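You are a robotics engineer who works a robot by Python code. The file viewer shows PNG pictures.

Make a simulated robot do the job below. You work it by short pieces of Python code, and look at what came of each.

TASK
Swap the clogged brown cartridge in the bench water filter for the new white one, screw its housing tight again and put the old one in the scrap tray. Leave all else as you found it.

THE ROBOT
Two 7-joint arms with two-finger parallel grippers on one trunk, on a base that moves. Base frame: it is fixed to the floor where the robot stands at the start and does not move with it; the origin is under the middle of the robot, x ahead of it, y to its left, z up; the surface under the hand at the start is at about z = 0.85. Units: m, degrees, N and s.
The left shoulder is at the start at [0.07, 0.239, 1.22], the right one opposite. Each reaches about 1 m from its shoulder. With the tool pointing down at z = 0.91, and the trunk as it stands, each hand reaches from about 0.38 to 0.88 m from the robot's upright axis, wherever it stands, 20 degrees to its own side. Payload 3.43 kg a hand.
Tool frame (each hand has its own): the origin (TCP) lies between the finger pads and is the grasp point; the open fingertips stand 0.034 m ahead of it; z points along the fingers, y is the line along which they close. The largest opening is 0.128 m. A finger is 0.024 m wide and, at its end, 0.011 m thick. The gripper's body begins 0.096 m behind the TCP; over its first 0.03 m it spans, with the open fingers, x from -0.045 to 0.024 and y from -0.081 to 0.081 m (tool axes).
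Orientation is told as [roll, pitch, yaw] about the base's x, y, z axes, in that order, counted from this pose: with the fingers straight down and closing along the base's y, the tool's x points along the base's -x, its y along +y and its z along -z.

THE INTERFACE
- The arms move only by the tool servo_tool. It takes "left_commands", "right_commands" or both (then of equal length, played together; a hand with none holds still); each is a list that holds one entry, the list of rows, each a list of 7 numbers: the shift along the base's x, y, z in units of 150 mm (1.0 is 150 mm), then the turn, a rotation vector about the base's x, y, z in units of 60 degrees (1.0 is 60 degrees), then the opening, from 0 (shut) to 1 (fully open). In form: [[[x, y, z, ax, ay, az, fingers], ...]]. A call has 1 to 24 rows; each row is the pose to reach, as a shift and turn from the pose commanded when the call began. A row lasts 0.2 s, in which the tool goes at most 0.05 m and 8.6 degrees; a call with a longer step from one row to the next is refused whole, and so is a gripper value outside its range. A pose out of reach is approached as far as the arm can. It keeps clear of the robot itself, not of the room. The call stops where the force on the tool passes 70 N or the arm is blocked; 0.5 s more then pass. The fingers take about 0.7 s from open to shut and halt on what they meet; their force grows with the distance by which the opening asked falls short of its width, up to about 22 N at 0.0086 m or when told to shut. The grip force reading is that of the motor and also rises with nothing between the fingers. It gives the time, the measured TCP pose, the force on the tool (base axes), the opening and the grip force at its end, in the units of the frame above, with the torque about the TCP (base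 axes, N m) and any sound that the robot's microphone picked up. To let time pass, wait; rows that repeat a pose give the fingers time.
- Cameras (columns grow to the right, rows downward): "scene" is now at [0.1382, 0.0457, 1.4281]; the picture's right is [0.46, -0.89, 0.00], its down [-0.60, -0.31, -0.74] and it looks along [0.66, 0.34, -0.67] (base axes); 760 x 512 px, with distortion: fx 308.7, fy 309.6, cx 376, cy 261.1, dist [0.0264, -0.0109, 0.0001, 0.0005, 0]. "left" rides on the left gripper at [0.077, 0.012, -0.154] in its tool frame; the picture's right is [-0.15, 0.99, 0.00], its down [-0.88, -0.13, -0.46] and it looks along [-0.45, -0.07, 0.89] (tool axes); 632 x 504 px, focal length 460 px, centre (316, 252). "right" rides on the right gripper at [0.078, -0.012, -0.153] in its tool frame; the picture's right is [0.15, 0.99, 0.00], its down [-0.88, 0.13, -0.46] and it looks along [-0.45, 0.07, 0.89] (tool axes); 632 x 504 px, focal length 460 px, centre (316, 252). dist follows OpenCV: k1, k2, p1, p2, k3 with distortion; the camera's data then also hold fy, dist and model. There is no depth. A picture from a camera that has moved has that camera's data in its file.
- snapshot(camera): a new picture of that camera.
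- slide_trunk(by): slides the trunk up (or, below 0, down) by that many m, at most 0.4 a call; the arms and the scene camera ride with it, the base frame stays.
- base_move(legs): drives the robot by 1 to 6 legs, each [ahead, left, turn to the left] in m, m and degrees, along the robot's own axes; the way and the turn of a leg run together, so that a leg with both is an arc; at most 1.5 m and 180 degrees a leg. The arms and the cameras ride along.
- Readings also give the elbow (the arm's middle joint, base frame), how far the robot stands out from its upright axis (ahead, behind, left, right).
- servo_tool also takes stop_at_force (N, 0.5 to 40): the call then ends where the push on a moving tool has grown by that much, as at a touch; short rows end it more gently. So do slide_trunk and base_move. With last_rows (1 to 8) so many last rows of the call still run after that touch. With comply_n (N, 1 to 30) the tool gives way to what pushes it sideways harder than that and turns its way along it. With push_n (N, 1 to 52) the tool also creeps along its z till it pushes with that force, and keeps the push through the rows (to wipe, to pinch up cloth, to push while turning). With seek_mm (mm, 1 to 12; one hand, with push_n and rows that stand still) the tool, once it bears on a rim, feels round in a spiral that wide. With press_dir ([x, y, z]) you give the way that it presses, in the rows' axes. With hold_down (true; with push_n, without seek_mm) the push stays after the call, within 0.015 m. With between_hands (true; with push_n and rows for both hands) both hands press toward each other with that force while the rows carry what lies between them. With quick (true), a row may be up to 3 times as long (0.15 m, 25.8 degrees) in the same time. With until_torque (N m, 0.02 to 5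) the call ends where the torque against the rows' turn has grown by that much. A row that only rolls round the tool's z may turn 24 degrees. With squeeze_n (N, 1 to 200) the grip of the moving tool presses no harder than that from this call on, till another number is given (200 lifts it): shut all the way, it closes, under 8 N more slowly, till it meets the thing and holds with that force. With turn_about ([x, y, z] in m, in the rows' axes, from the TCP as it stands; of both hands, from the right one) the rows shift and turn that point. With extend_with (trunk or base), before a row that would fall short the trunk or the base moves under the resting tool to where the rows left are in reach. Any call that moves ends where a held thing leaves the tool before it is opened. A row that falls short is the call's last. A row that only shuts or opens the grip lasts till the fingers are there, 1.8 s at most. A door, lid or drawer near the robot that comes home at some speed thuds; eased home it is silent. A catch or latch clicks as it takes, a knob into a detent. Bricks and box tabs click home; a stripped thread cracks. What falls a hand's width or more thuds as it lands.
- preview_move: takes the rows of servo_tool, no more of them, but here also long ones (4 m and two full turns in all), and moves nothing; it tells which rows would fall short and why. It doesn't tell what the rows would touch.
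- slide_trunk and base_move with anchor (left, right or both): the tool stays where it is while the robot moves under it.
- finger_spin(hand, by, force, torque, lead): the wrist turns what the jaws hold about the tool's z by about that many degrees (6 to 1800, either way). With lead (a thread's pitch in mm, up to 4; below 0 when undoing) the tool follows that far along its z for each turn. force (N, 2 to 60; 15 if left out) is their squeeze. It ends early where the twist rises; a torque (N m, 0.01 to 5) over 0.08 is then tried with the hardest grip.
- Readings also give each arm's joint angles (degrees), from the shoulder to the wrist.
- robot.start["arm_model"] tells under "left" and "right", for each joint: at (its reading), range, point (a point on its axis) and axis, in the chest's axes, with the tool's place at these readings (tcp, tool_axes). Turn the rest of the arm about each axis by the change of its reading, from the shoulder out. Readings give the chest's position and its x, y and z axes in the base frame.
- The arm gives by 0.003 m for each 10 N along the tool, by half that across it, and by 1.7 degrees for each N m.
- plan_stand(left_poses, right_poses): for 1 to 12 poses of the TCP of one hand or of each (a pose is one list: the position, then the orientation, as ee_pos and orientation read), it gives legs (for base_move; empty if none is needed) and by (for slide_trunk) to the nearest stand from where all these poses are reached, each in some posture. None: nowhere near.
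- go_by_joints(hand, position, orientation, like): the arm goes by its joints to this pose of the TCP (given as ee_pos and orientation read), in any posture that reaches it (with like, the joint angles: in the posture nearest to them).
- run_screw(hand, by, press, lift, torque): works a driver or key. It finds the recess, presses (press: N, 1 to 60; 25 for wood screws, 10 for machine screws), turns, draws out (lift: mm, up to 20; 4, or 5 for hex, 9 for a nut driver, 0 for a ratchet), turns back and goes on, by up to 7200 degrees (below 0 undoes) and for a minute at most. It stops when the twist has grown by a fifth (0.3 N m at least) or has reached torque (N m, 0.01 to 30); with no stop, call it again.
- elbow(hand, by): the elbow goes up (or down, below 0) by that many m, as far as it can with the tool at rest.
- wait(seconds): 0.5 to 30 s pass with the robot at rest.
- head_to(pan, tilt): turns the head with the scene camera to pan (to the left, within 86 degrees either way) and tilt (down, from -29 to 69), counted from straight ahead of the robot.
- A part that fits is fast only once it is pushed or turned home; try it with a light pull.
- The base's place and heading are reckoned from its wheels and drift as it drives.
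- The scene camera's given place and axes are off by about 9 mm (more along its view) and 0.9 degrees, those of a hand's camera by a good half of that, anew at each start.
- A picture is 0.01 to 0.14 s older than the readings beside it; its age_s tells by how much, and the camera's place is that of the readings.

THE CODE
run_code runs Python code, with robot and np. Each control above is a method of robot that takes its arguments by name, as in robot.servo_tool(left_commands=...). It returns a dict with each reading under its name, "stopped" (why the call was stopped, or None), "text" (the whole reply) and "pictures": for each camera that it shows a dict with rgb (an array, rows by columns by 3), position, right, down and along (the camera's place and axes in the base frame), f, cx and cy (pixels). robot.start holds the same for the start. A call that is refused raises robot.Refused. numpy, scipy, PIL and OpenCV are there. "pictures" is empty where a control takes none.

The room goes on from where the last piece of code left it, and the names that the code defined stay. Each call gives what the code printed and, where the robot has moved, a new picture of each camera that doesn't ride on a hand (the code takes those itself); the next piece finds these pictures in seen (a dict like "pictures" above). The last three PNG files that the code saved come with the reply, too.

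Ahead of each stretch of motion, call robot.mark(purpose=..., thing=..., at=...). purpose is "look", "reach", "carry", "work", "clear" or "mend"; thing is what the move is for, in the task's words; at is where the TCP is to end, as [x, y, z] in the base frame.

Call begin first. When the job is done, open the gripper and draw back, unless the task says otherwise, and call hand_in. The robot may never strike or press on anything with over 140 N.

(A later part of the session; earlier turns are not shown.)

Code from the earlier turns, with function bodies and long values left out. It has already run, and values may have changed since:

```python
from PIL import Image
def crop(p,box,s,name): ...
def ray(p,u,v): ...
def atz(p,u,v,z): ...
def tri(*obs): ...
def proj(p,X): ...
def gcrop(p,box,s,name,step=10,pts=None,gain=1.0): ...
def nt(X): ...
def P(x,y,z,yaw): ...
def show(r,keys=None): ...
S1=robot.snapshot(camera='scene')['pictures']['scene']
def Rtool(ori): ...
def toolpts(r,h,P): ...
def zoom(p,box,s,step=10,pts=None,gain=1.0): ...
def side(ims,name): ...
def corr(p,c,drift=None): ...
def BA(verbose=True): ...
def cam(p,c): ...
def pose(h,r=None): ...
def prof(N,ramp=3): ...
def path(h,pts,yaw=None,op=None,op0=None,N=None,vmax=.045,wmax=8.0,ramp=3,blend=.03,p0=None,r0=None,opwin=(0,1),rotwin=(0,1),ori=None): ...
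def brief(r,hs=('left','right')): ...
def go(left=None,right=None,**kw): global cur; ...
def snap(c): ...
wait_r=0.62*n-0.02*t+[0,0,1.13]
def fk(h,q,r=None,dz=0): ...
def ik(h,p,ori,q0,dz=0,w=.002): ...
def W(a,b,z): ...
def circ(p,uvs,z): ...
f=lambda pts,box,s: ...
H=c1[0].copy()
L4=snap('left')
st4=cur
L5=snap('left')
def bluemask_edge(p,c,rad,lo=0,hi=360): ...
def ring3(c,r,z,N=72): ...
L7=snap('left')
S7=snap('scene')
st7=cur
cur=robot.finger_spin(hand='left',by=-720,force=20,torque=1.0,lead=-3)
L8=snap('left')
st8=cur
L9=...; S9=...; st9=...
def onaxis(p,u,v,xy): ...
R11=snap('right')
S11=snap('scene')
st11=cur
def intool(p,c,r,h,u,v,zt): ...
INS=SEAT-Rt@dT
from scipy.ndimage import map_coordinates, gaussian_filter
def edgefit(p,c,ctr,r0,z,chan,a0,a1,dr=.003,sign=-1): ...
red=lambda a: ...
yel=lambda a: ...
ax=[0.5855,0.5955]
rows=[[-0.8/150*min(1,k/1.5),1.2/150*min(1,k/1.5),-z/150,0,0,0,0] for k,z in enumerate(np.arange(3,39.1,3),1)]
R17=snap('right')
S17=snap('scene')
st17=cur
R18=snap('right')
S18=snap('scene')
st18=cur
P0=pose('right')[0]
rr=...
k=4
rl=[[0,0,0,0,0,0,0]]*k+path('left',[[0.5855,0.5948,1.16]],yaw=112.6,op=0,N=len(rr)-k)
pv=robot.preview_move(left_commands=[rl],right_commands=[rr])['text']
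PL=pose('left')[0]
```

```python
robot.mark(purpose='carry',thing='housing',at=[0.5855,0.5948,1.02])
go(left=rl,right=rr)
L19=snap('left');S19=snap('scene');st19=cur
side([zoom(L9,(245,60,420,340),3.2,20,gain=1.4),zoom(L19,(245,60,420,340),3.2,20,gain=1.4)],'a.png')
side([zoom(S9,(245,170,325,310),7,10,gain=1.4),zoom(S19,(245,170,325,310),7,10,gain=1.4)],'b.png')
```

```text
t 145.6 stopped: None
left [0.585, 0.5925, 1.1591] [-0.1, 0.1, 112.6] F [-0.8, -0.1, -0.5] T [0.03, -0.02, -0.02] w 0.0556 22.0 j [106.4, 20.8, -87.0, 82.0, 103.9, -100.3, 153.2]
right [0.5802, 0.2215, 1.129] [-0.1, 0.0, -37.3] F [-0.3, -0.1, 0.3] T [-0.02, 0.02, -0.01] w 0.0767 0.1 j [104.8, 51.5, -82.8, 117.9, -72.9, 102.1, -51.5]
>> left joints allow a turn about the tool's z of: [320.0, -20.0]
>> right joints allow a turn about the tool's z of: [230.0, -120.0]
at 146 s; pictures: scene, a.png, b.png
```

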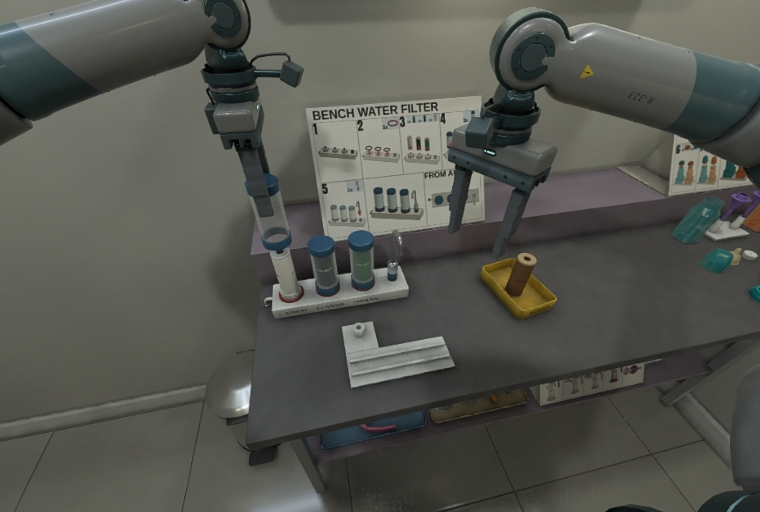

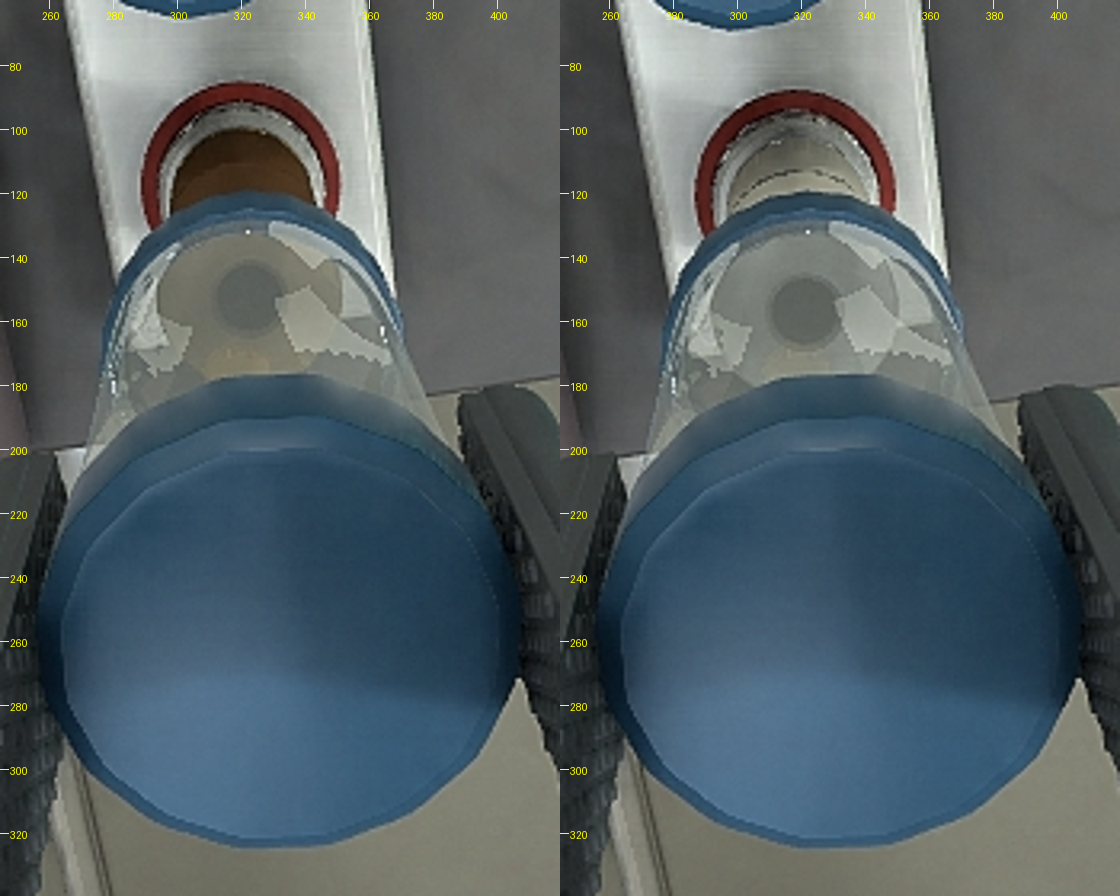

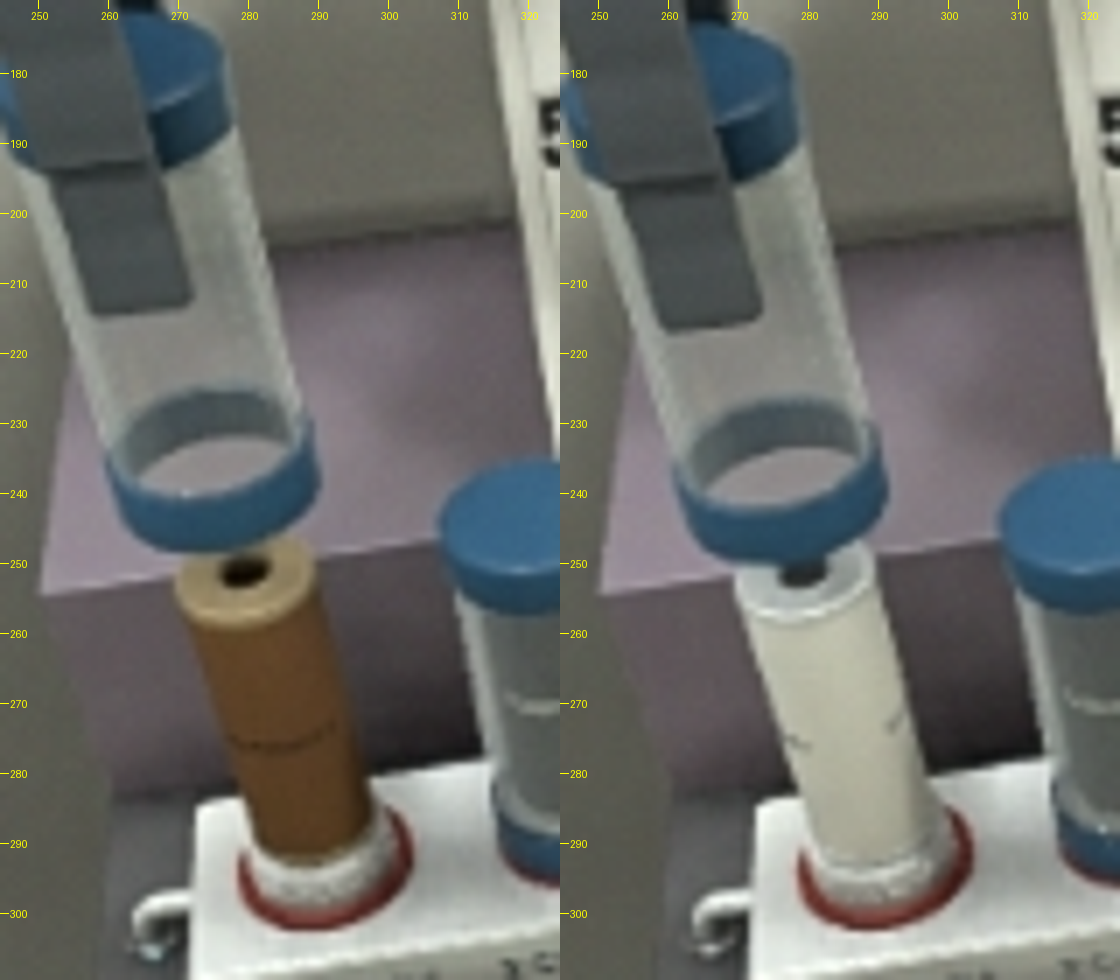

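```python
for nm,p,r_ in (('L8',L8,st8),('L9',L9,st9),('L19',L19,st19)):
    rg=edgefit(p,'L',ax,0.0285,0.883,red,-85,85,dr=.004); tp=np.array(r_['left_ee_pos'])
    print(nm,tp,rg,'tcp-ring',(tp[:2]-rg[0])*1000)
    if nm=='L8': ref=tp[:2]-rg[0]
    if nm=='L19': tgt=rg[0]+ref
print(tgt)
P0=pose('left')[0]
rl=path('left',[[tgt[0],tgt[1],1.148],[tgt[0],tgt[1],1.035]],op=0,vmax=.012,blend=.005)
print(len(rl))
go(left=rl,stop_at_force=5)
L20=snap('left');S20=snap('scene');st20=cur
rg=edgefit(L20,'L',ax,0.0285,0.883,red,-70,70,dr=.003); print(rg,(pose('left')[0][:2]-rg[0])*1000)
side([zoom(L8,(260,95,385,200),4.5,20,gain=1.4),zoom(L20,(260,95,385,200),4.5,20,gain=1.4)],'a.png')
```

```text
L8 [0.5847 0.5949 1.0221] (array([0.5862, 0.5941]), 0.00015) tcp-ring [-1.5327  0.7763]
L9 [0.585  0.5947 1.1614] (array([0.5883, 0.5962]), 0.00013) tcp-ring [-3.3201 -1.4987]
L19 [0.585  0.5925 1.1591] (array([0.5876, 0.5957]), 0.00013) tcp-ring [-2.6006 -3.2125]
[0.5861 0.5965]
13
t 151.1 stopped: None
left [0.5838, 0.5979, 1.0364] [0.0, 0.0, 112.6] F [0.0, -0.1, -0.6] T [0.01, 0.02, -0.01] w 0.0556 21.9 j [97.7, 23.1, -92.0, 88.2, 96.7, -91.0, 155.3]
>> left joints allow a turn about the tool's z of: [320.0, -20.0]
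(array([0.5873, 0.5955]), 8e-05) [-3.522   2.4418]
at 151 s; pictures: scene, a.png
```

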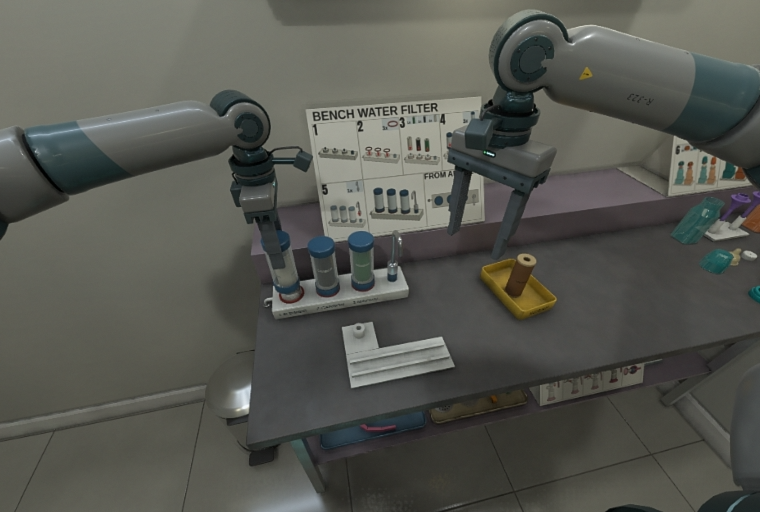

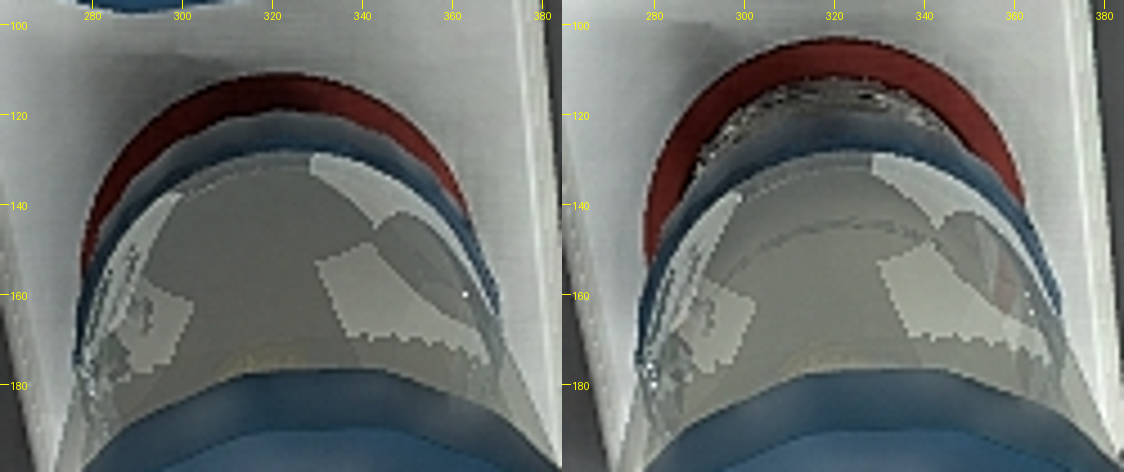

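```python
blue=lambda a:a[...,2]-a[...,0]
print('collar bottom z in L9',onaxis(cam(S9,'S'),275.5,239.5,H)[0][2]-st9['left_ee_pos'][2])
for nm,p,r_ in (('L4',L4,st4),('L7',L7,st7),('L8',L8,st8),('L19',L19,st19),('L20',L20,st20)):
    tp=np.array(r_['left_ee_pos'])
    rg=edgefit(p,'L',ax,0.0285,0.883,red,-70,70,dr=.004)
    cb=edgefit(p,'L',tp,0.0280,tp[2]-0.1215,blue,-70,70,dr=.003)
    Rt=Rtool(r_['left_orientation'])
    print(nm,rg,cb,'collar-ring',(cb[0]-rg[0])*1000,'in tool',(Rt.T@np.r_[cb[0]-rg[0],0])[:2]*1000,'collar in tool',(Rt.T@np.r_[cb[0]-tp[:2],-.1215])*1000)
```

```text
collar bottom z in L9 -0.11846337513766558
L4 (array([0.5865, 0.5953]), 0.00014) (array([0.5867, 0.5944]), 0.0001) collar-ring [ 0.1134 -0.9555] in tool [-0.9615  0.0347] collar in tool [ -0.6616   0.6071 121.5   ]
L7 (array([0.5857, 0.596 ]), 0.00015) (array([0.5853, 0.5964]), 0.00011) collar-ring [-0.423   0.3655] in tool [-0.4484  0.3339] collar in tool [ -2.5337  -0.035  121.4919]
L8 (array([0.5861, 0.5941]), 0.00013) (array([0.5853, 0.595 ]), 0.0001) collar-ring [-0.779  0.948] in tool [-1.1745  0.3549] collar in tool [ -0.1081  -0.3863 121.5009]
L19 (array([0.5876, 0.5957]), 2e-05) (array([0.5858, 0.5934]), 0.00018) collar-ring [-1.8218 -2.3284] in tool [1.4495 2.5767] collar in tool [ -0.7255  -0.8499 121.5006]
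L20 (array([0.5873, 0.5955]), 0.00013) (array([0.5853, 0.5983]), 0.00077) collar-ring [-2.0181  2.8904] in tool [-3.444   0.7523] collar in tool [  0.1716  -1.5772 121.5   ]
at 151 s; pictures: none, as the robot has not moved
```

```python
rows=[[1.7/150*min(1,k/1.5),-1.7/150*min(1,k/1.5),-z/150,0,0,0,0] for k,z in enumerate(np.arange(2,26.1,2),1)]
go(left=rows,stop_at_force=4)
L21=snap('left');S21=snap('scene');st21=cur
def chk(p,r_):
    tp=np.array(r_['left_ee_pos'])
    rg=edgefit(p,'L',ax,0.0285,0.883,red,-70,70,dr=.004)
    cb=edgefit(p,'L',tp,0.0280,tp[2]-0.1215,blue,-70,70,dr=.003)
    Rt=Rtool(r_['left_orientation'])
    print(rg,cb,'tcp-ring',(tp[:2]-rg[0])*1000,'collar-ring in tool',(Rt.T@np.r_[cb[0]-rg[0],0])[:2]*1000)
chk(L21,cur)
side([zoom(L7,(260,95,385,200),4.5,20,gain=1.4),zoom(L21,(260,95,385,200),4.5,20,gain=1.4)],'a.png')
side([zoom(S7,(265,230,310,310),10,5,gain=1.5),zoom(S21,(265,230,310,310),10,5,gain=1.5)],'b.png')
```

```text
t 153.9 stopped: stopped in row 11 (left hand): the force on the tool changed by as much as was asked; the commanded pose now lies on the row's line, as far along as the tool got
left [0.5853, 0.5966, 1.0162] [0.0, -0.1, 112.6] F [-1.1, -1.3, -0.5] T [-0.01, 0.12, 0.01] w 0.0556 21.8 j [95.9, 22.8, -92.5, 88.0, 95.3, -90.0, 155.3]
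>> left joints allow a turn about the tool's z of: [320.0, -20.0]
>> stopped in row 11 (left hand): the force on the tool changed by as much as was asked; the commanded pose now lies on the row's line, as far along as the tool got
(array([0.5869, 0.5956]), 0.00015) (array([0.5867, 0.5959]), 0.0001) tcp-ring [-1.5622  0.9909] collar-ring in tool [-0.3752  0.0699]
at 154 s; pictures: scene, a.png, b.png
```

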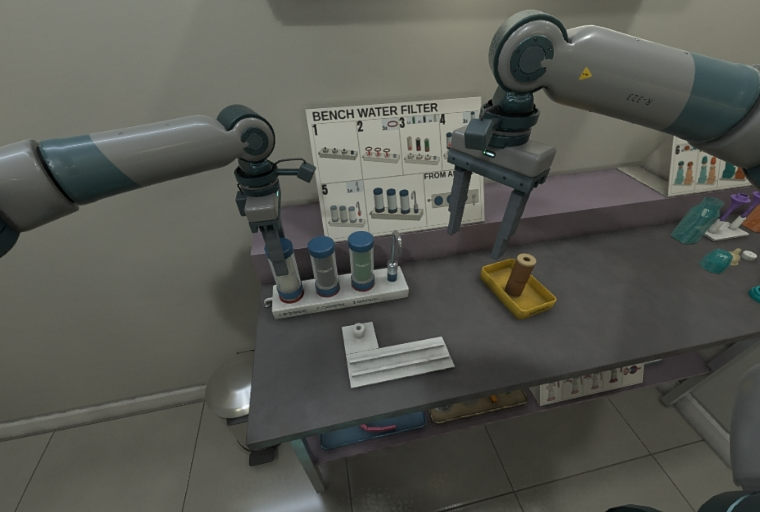

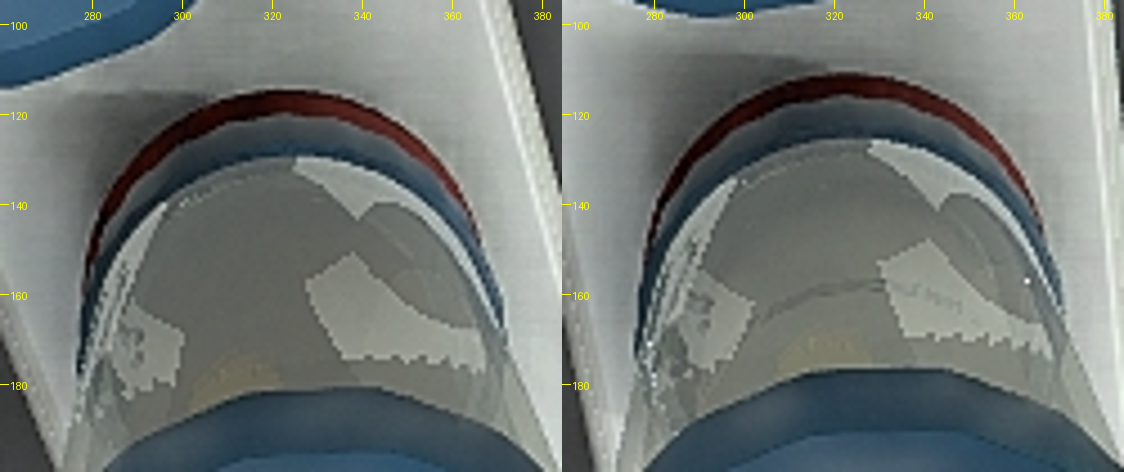

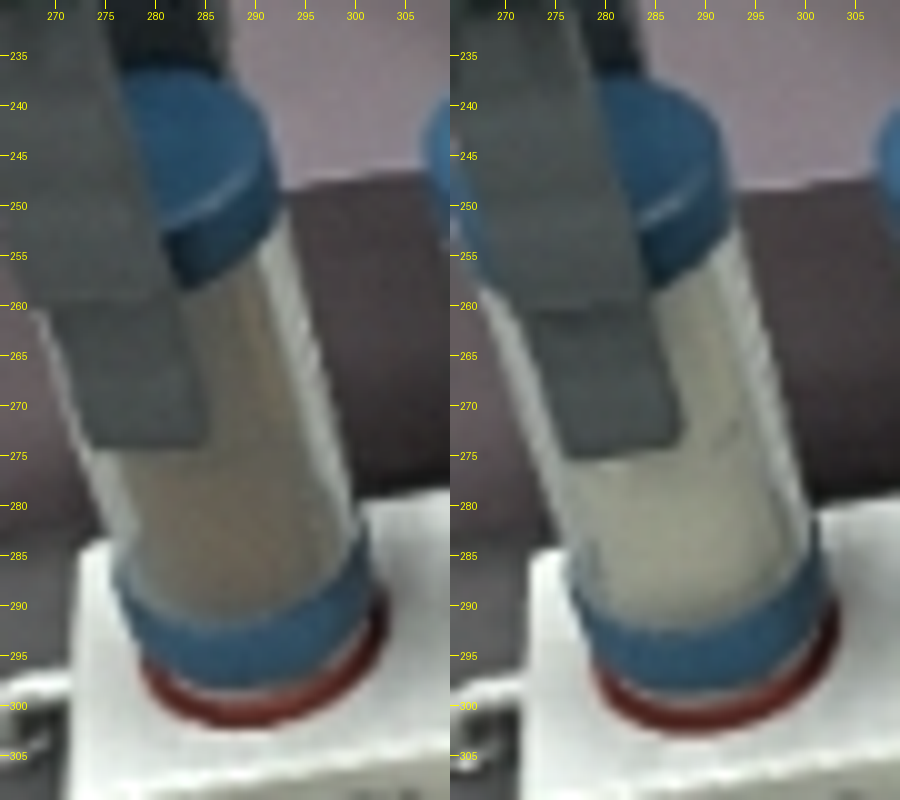

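```python
robot.mark(purpose='work',thing='housing',at=[0.586,0.595,1.007])
angs=np.cumsum([10,18]+[23]*10+[12])
rows=[[0,0,0,0,0,-a/60,0] for a in angs]
pv=robot.preview_move(left_commands=[rows])['text'];print(angs[-1],pv)
if pv.startswith('every'):
    go(left=rows,push_n=5,until_torque=0.35)
    L22=snap('left');S22=snap('scene');st22=cur
    chk(L22,cur)
    side([zoom(L22,(245,100,420,340),3.5,20,gain=1.5),zoom(S22,(265,230,310,310),10.5,5,gain=1.5)],'a.png')
```

```text
270 every row is in reach
t 157.9 stopped: None
left [0.5855, 0.5951, 1.013] [0.1, 0.0, -157.4] F [-4.1, -2.8, 4.3] T [0.0, -0.04, 0.01] w 0.0556 22.5 j [89.5, 22.5, -82.7, 88.0, 89.1, -96.9, -114.3]
>> left joints allow a turn about the tool's z of: [50.0, -290.0]
(array([0.5873, 0.5964]), 0.00017) (array([0.5869, 0.5961]), 0.0001) tcp-ring [-1.762  -1.2774] collar-ring in tool [-0.4839  0.1251]
at 158 s; pictures: scene, a.png
```

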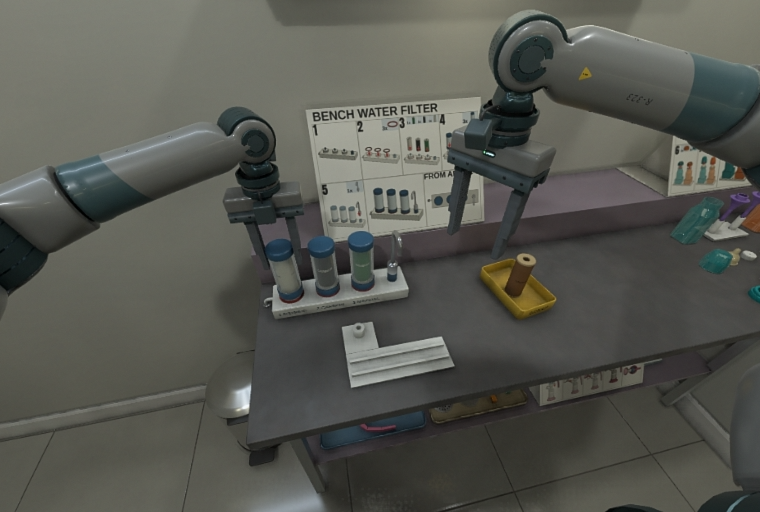

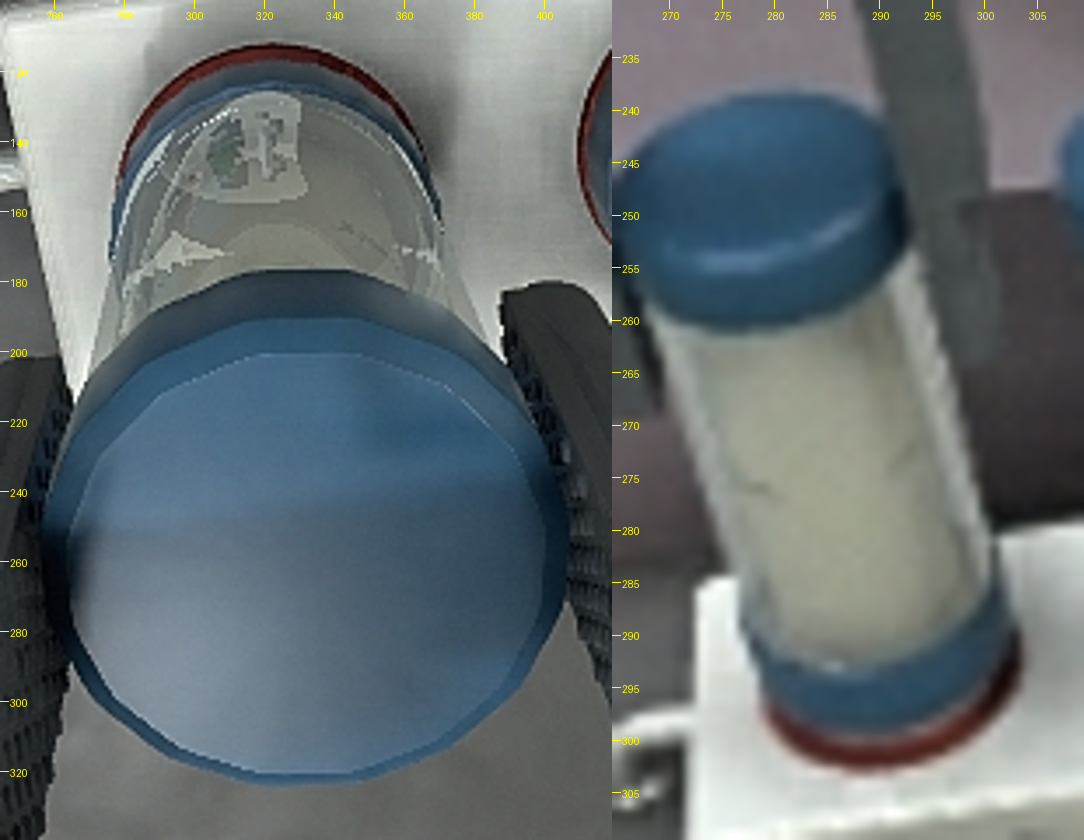

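```python
total=270
def back(deg,op=0.505):
    N=int(np.ceil(deg/22.5))+1
    v=np.array([10,18]+[23]*(N-3)+[12],float); a=np.cumsum(v)/v.sum()*deg
    assert np.diff(np.r_[0,a]).max()<24
    return [[0,0,0,0,0,0,op]]+[[0,0,0,0,0,x/60,op] for x in a]+[[0,0,0,0,0,deg/60,0]]
for i in range(2):
    go(left=back(270))
    if cur['stopped']: break
    y0=cur['left_joint angles'][6]
    go(left=[[0,0,0,0,0,-a/60,0] for a in angs],push_n=3,until_torque=0.25)
    total+=y0-cur['left_joint angles'][6]; print('total',total)
    if cur['stopped']: break
L23=snap('left');S23=snap('scene');st23=cur
side([zoom(L23,(245,100,420,340),3.5,20,gain=1.5),zoom(S23,(265,230,310,310),10.5,5,gain=1.5)],'a.png')
```

```text
t 163.1 stopped: None
left [0.5867, 0.5974, 1.0116] [-0.2, -0.3, 112.8] F [-1.8, 0.8, 0.3] T [-0.01, -0.04, 0.01] w 0.0556 22.3 j [87.5, 22.4, -80.1, 88.3, 86.9, -98.8, 155.8]
>> left joints allow a turn about the tool's z of: [320.0, -20.0]
t 167.1 stopped: None
left [0.5859, 0.5953, 1.0106] [-0.2, -0.3, -157.8] F [-4.7, -4.8, 3.0] T [0.07, -0.11, 0.01] w 0.0556 22.3 j [86.7, 22.2, -79.3, 88.0, 86.6, -99.4, -114.9]
>> left joints allow a turn about the tool's z of: [50.0, -290.0]
total 540.7
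t 172.3 stopped: None
left [0.5865, 0.5958, 1.0082] [0.0, -0.3, 112.6] F [-1.1, -0.8, -0.2] T [-0.01, -0.06, 0.07] w 0.0549 22.1 j [84.1, 21.7, -75.2, 88.1, 83.7, -102.5, 155.2]
>> left joints allow a turn about the tool's z of: [320.0, -20.0]
t 176.3 stopped: None
left [0.5842, 0.5959, 1.0056] [0.1, 0.0, -157.4] F [-2.2, -4.7, 0.7] T [0.01, -0.04, 0.04] w 0.0549 21.7 j [85.6, 22.3, -78.0, 88.4, 85.5, -100.0, -114.5]
>> left joints allow a turn about the tool's z of: [50.0, -290.0]
total 810.4000000000001
at 176 s; pictures: scene, a.png
```

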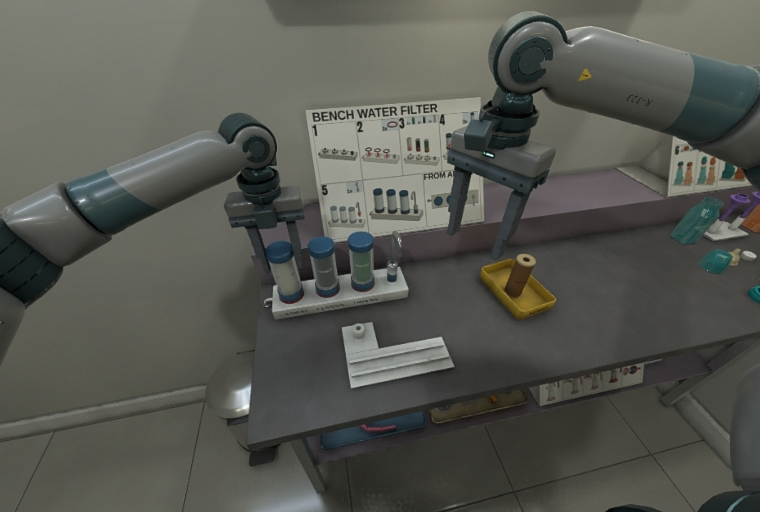

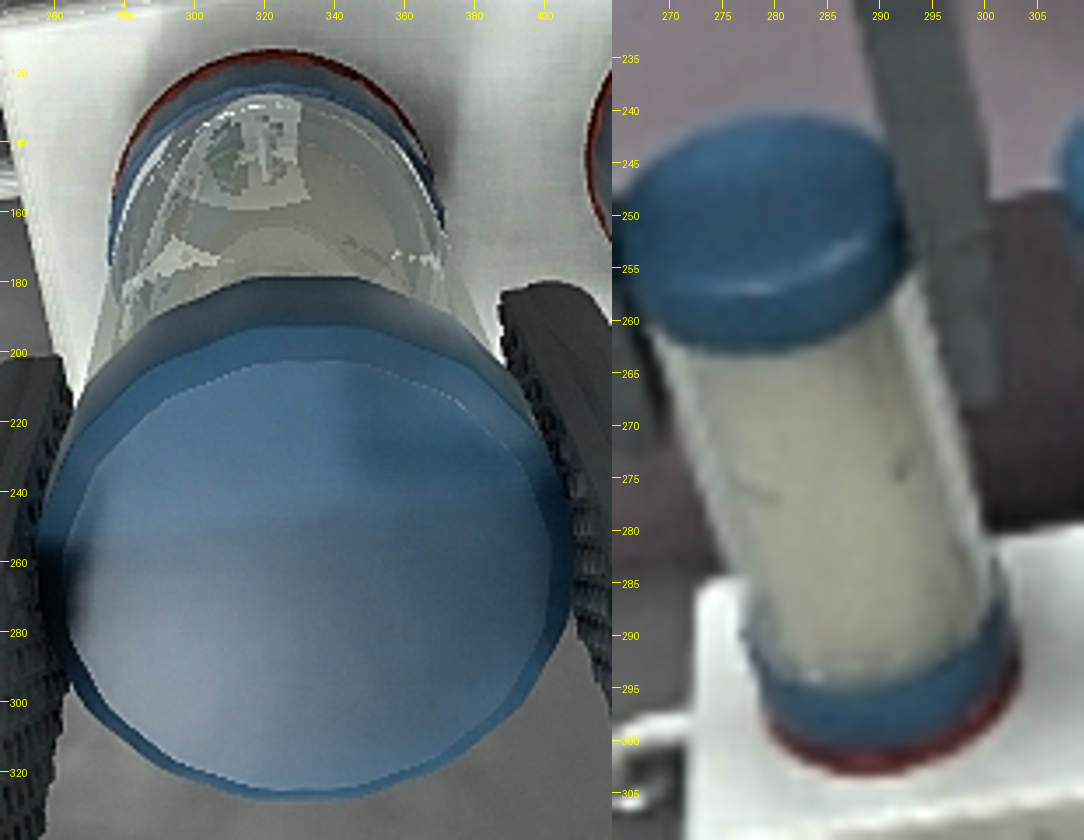

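```python
go(left=back(275))
y0=cur['left_joint angles'][6]
a2=np.cumsum([10,18]+[22]*7+[16,12]+[8]*9); print(a2)
go(left=[[0,0,0,0,0,-a/60,0] for a in a2],push_n=3,until_torque=0.45)
total+=y0-cur['left_joint angles'][6]; print('total',total)
L24=snap('left');S24=snap('scene');st24=cur
side([zoom(L24,(245,100,420,340),3.5,20,gain=1.5),zoom(S24,(265,230,310,310),10.5,5,gain=1.5)],'a.png')
```

```text
t 181.7 stopped: None
left [0.5854, 0.5959, 1.0049] [0.1, -0.2, 117.7] F [-0.3, 1.4, 0.0] T [-0.1, 0.21, 0.04] w 0.0553 21.7 j [85.6, 22.0, -77.8, 88.2, 85.3, -100.5, 160.6]
>> left joints allow a turn about the tool's z of: [330.0, -10.0]
[ 10  28  50  72  94 116 138 160 182 198 210 218 226 234 242 250 258 266
 274 282]
t 187.0 stopped: stopped in row 20 (left hand): the torque grew by the amount asked; the commanded pose is now the measured one
left [0.5865, 0.5966, 1.0027] [0.1, 0.0, -161.0] F [0.9, -0.2, -0.1] T [-0.04, -0.04, -0.68] w 0.0546 21.4 j [86.0, 22.2, -78.8, 88.3, 85.8, -99.4, -118.0]
>> left joints allow a turn about the tool's z of: [50.0, -290.0]
>> stopped in row 20 (left hand): the torque grew by the amount asked; the commanded pose is now the measured one
total 1089.0
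at 187 s; pictures: scene, a.png
```

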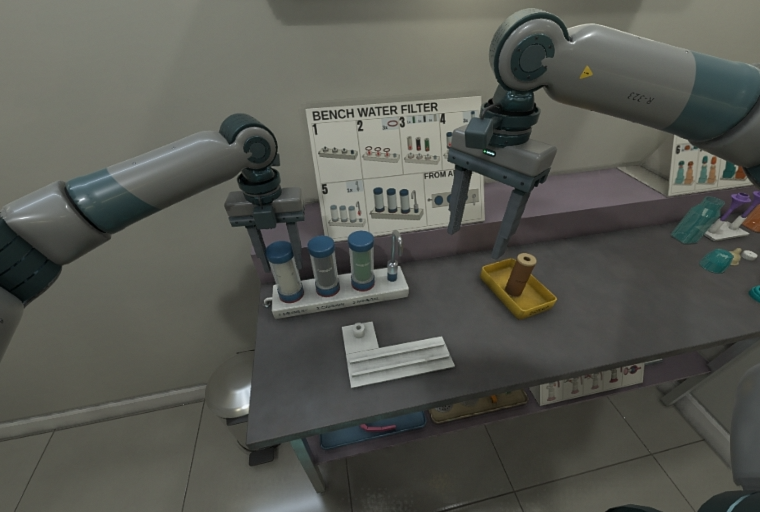

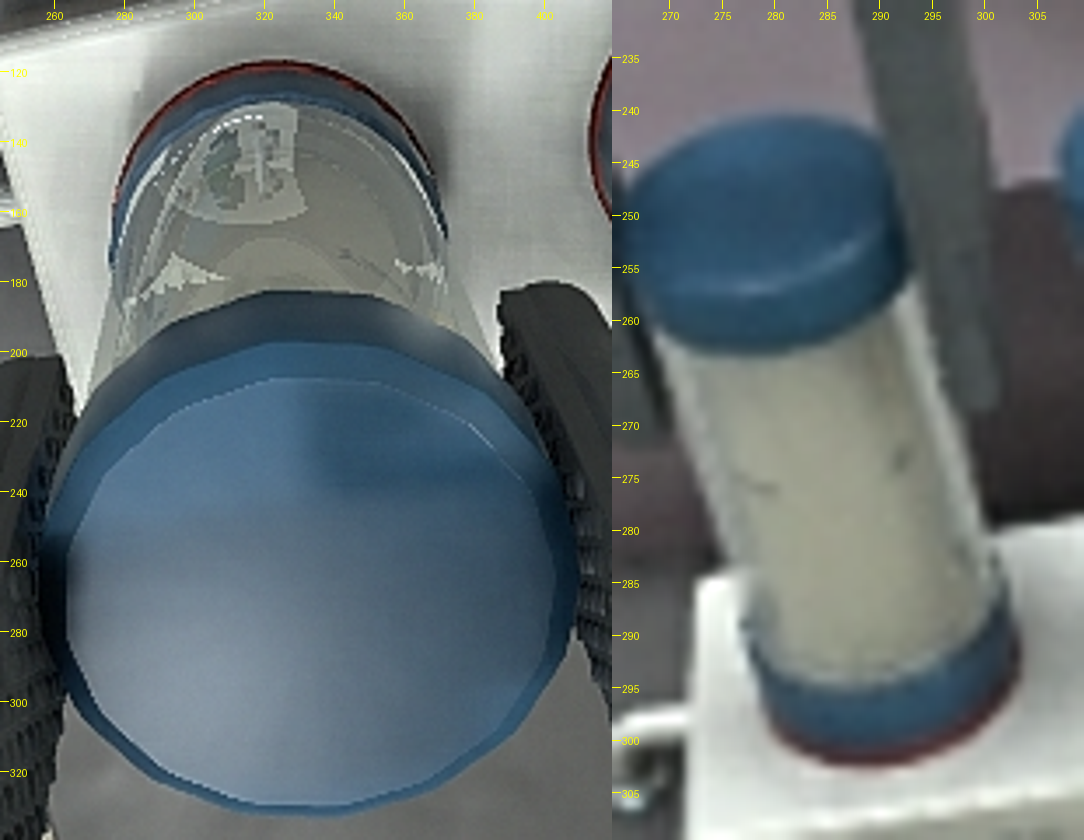

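```python
go(left=[[0,0,0,0,0,-a/60,0] for a in (1,2,3)])
L25=snap('left');st25=cur
side([zoom(L24,(245,100,420,340),3.2,20,gain=1.5),zoom(L25,(245,100,420,340),3.2,20,gain=1.5)],'a.png')
```

```text
t 187.8 stopped: None
left [0.5865, 0.5965, 1.0027] [0.1, 0.0, -161.0] F [2.2, 0.5, 0.8] T [-0.11, -0.02, 0.64] w 0.0546 21.6 j [86.0, 22.2, -78.7, 88.3, 85.7, -99.5, -118.0]
>> left joints allow a turn about the tool's z of: [50.0, -290.0]
at 188 s; pictures: scene, a.png
```

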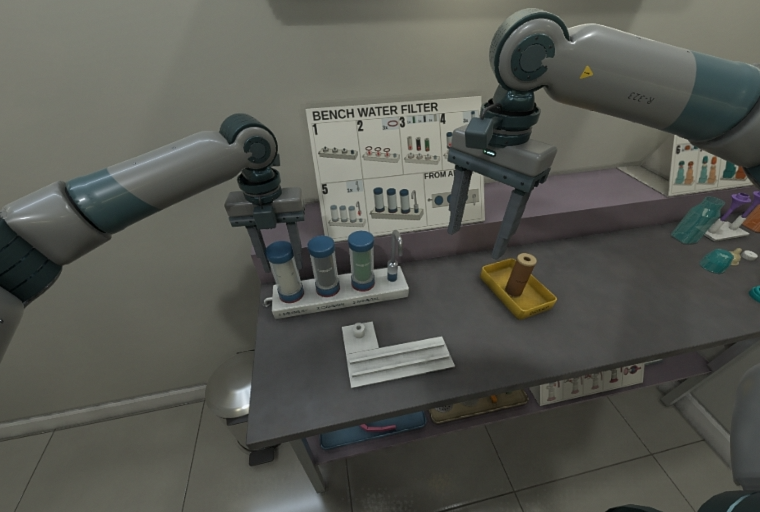

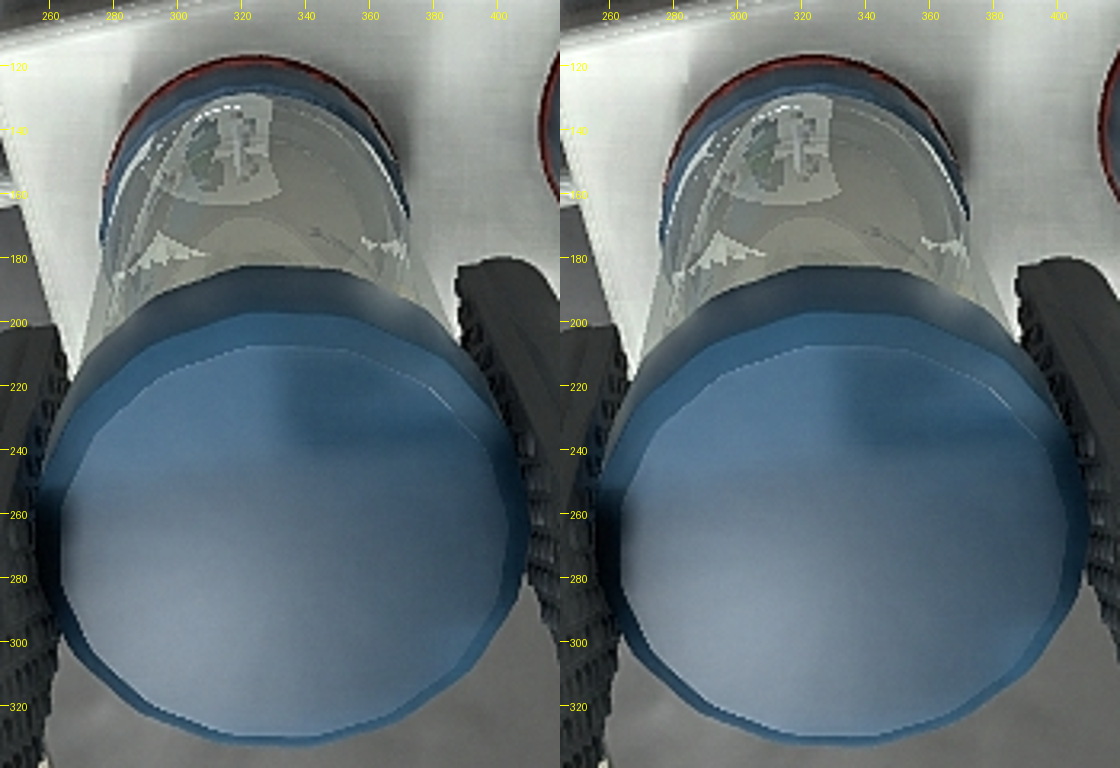

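```python
go(left=[[0,0,0,0,0,-a/60,0] for a in (0.5,0.9)])
L26=snap('left');st26=cur
side([zoom(L25,(245,100,420,340),3.2,20,gain=1.5),zoom(L26,(245,100,420,340),3.2,20,gain=1.5)],'a.png')
```

```text
t 188.5 stopped: None
left [0.5861, 0.5964, 1.0027] [0.0, -0.1, -161.8] F [1.4, -0.2, 0.6] T [-0.02, -0.08, 0.81] w 0.0549 21.8 j [86.0, 22.2, -78.7, 88.3, 85.8, -99.5, -118.8]
>> left joints allow a turn about the tool's z of: [50.0, -290.0]
at 188 s; pictures: scene, a.png
```

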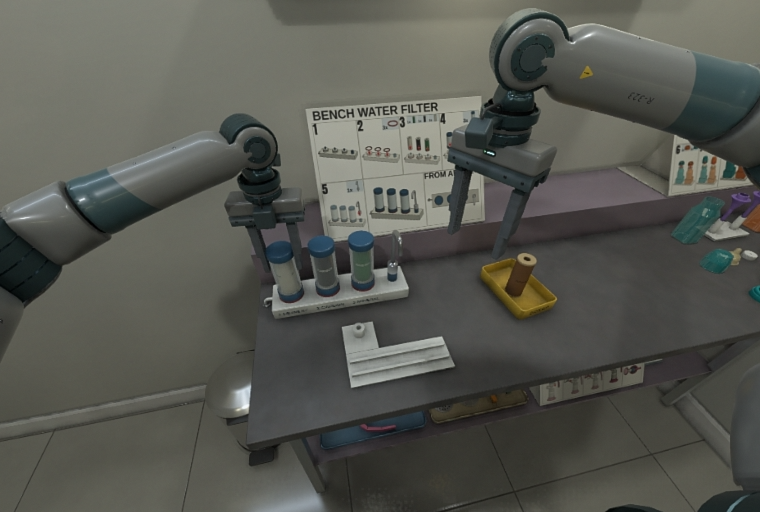

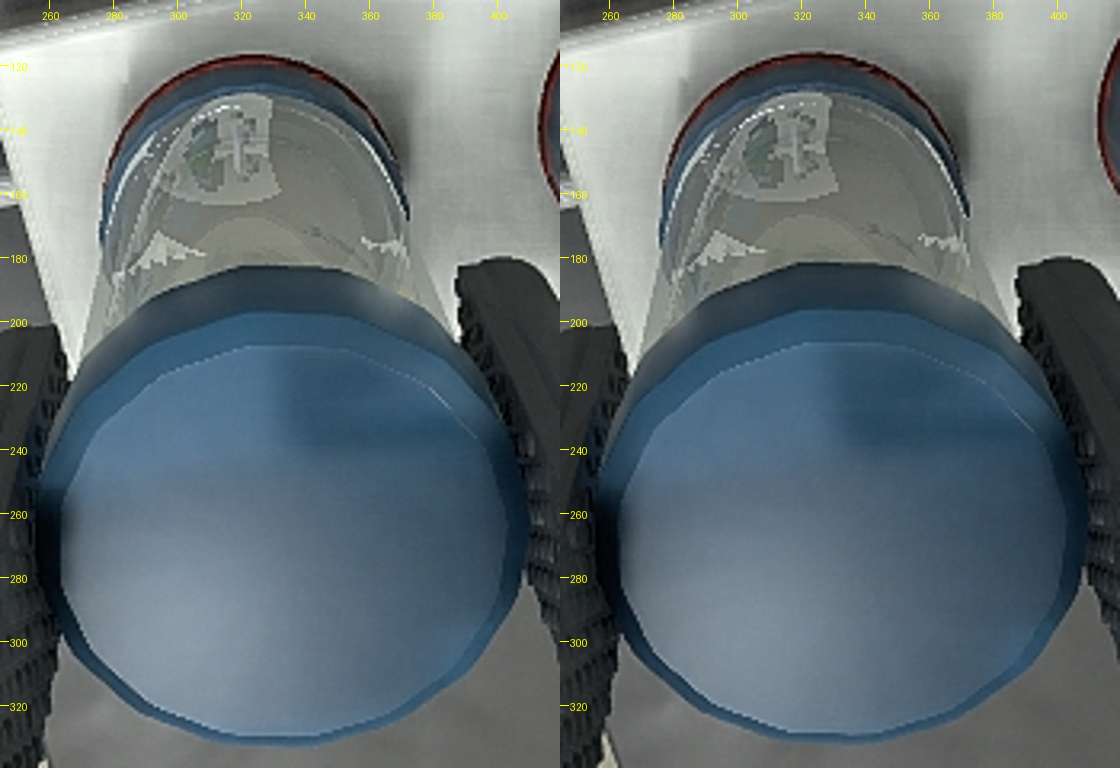

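```python
def facet(p,z=1.0177,r0=0.0249):
    q=cam(p,'L'); ctr,_=edgefit(p,'L',ax,0.0278,1.0145,blue,100,260,dr=.002)
    img=gaussian_filter(p['rgb'].astype(float).sum(2),0.7)
    A=np.radians(np.arange(0,360,1.0)); rs=np.linspace(.0225,.031,86)
    X=np.stack([ctr[0]+np.outer(np.cos(A),rs),ctr[1]+np.outer(np.sin(A),rs),np.full((360,86),z)],-1).reshape(-1,3)
    uv=proj(q,X); v=map_coordinates(img,[uv[:,1],uv[:,0]],order=1).reshape(360,86)
    return v,ctr
def outline(p,a0,a1,r0,z,ctr):
    q=cam(p,'L'); img=gaussian_filter(blue(p['rgb'].astype(float)),0.8); img2=gaussian_filter(p['rgb'].astype(float).sum(2),0.6)
    base=np.arctan2(q['position'][1]-ctr[1],q['position'][0]-ctr[0]); A=base+np.radians(np.arange(a0,a1,.5)); out=[]
    rs=np.linspace(r0-.002,r0+.002,161)
    for a in A:
        uv=proj(q,np.c_[ctr[0]+rs*np.cos(a),ctr[1]+rs*np.sin(a),np.full(161,z)]); v=map_coordinates(img2,[uv[:,1],uv[:,0]],order=3); out.append(rs[np.argmax(np.abs(np.gradient(v)))])
    out=np.array(out); M=np.c_[np.ones_like(A),np.cos(A),np.sin(A),np.cos(16*A),np.sin(16*A)]
    s=np.linalg.lstsq(M,out,rcond=None)[0]; return round(np.degrees(np.arctan2(s[4],s[3]))/16%22.5,2),round(np.hypot(s[3],s[4])*1000,3)
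for nm,p in (('L4 (as found)',L4),('L5 (+8)',L5),('L24',L24),('L25',L25),('L26',L26)):
    print(nm,outline(p,-45,45,0.0278,1.002,[0.5865,0.5955]),outline(p,135,225,0.0278,1.0145,[0.5865,0.5955]))
```

```text
L4 (as found) (np.float64(10.59), np.float64(0.13)) (np.float64(9.25), np.float64(0.078))
L5 (+8) (np.float64(18.26), np.float64(0.167)) (np.float64(13.34), np.float64(0.127))
L24 (np.float64(16.34), np.float64(0.164)) (np.float64(6.8), np.float64(0.079))
L25 (np.float64(15.87), np.float64(0.231)) (np.float64(6.17), np.float64(0.093))
L26 (np.float64(16.49), np.float64(0.154)) (np.float64(0.81), np.float64(0.191))
at 188 s; pictures: none, as the robot has not moved
```

```python
P0=pose('left')[0]; end=W(.66,.50,1.13)
robot.mark(purpose='clear',thing='housing',at=[float(x) for x in end])
rl=[[0,0,0,0,0,0,0.505]]+path('left',[[P0[0],P0[1],1.11],end],yaw=-120,op=1.0,op0=0.505,blend=.03,vmax=.035,opwin=(.35,1),rotwin=(.33,1))
pv=robot.preview_move(left_commands=[rl])['text'];print(len(rl),pv)
if pv.startswith('every'):
    go(left=rl)
    S27=snap('scene');R27=snap('right');L27=snap('left')
    side([zoom(S1,(260,228,385,322),5,10,gain=1.4),zoom(S27,(258,225,383,319),5,10,gain=1.4)],'a.png')
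    side([zoom(S27,(460,235,610,330),5,10,gain=1.3),Image.fromarray(R27['rgb'])],'b.png')
    Image.fromarray(L27['rgb']).save('c.png')
```

```text
13 every row is in reach
t 192.2 stopped: None
left [0.4171, 0.7173, 1.1288] [-0.1, 0.0, -121.7] F [-0.1, 0.4, -0.3] T [-0.03, 0.0, 0.03] w 0.1255 0.0 j [102.0, 48.6, -80.7, 111.1, 104.1, -104.0, -79.3]
>> left joints allow a turn about the tool's z of: [90.0, -260.0]
at 192 s; pictures: scene, a.png, b.png, c.png
```

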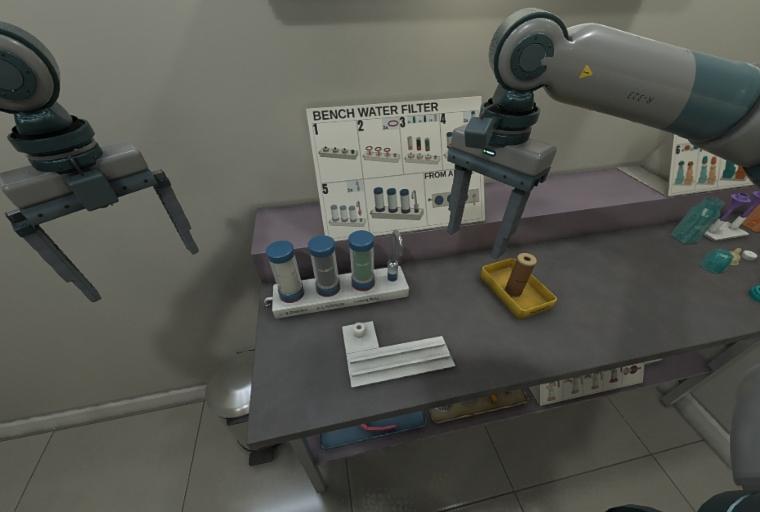

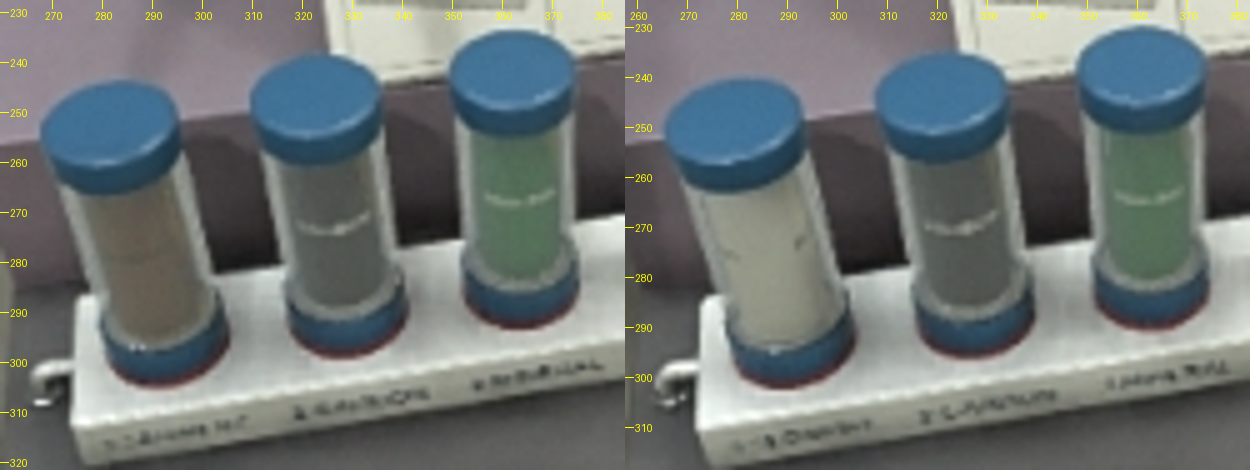

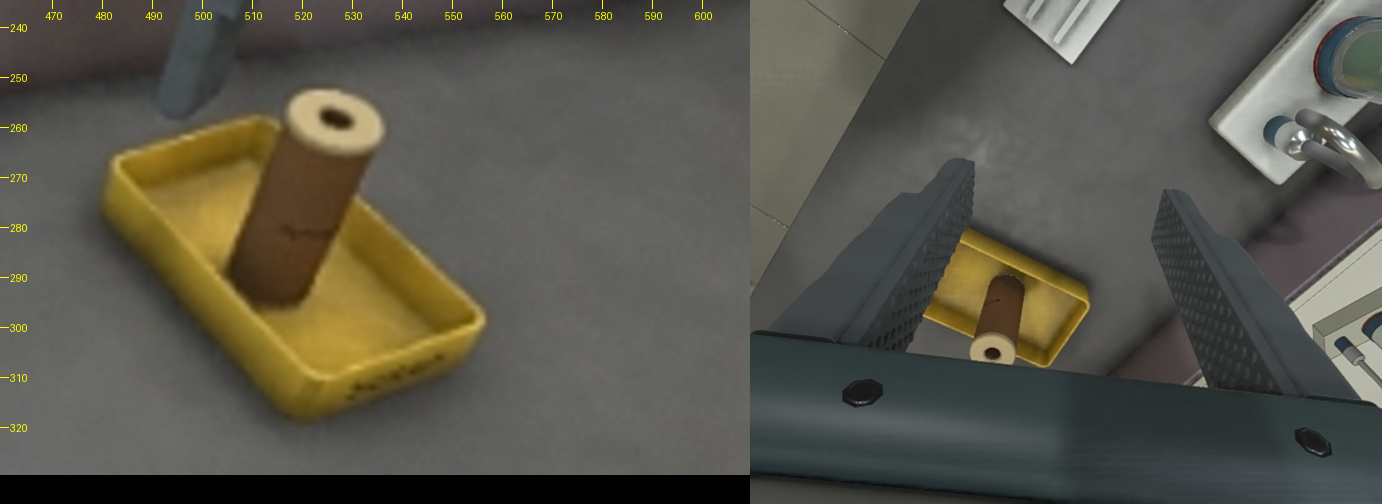

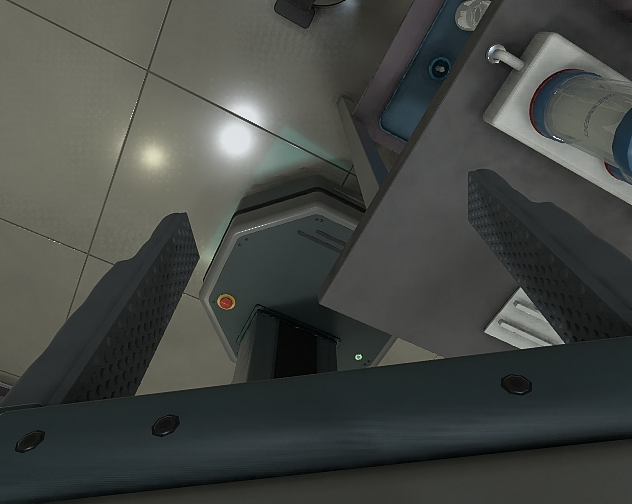

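Request:
hand_in()

```text
Handed in.
```

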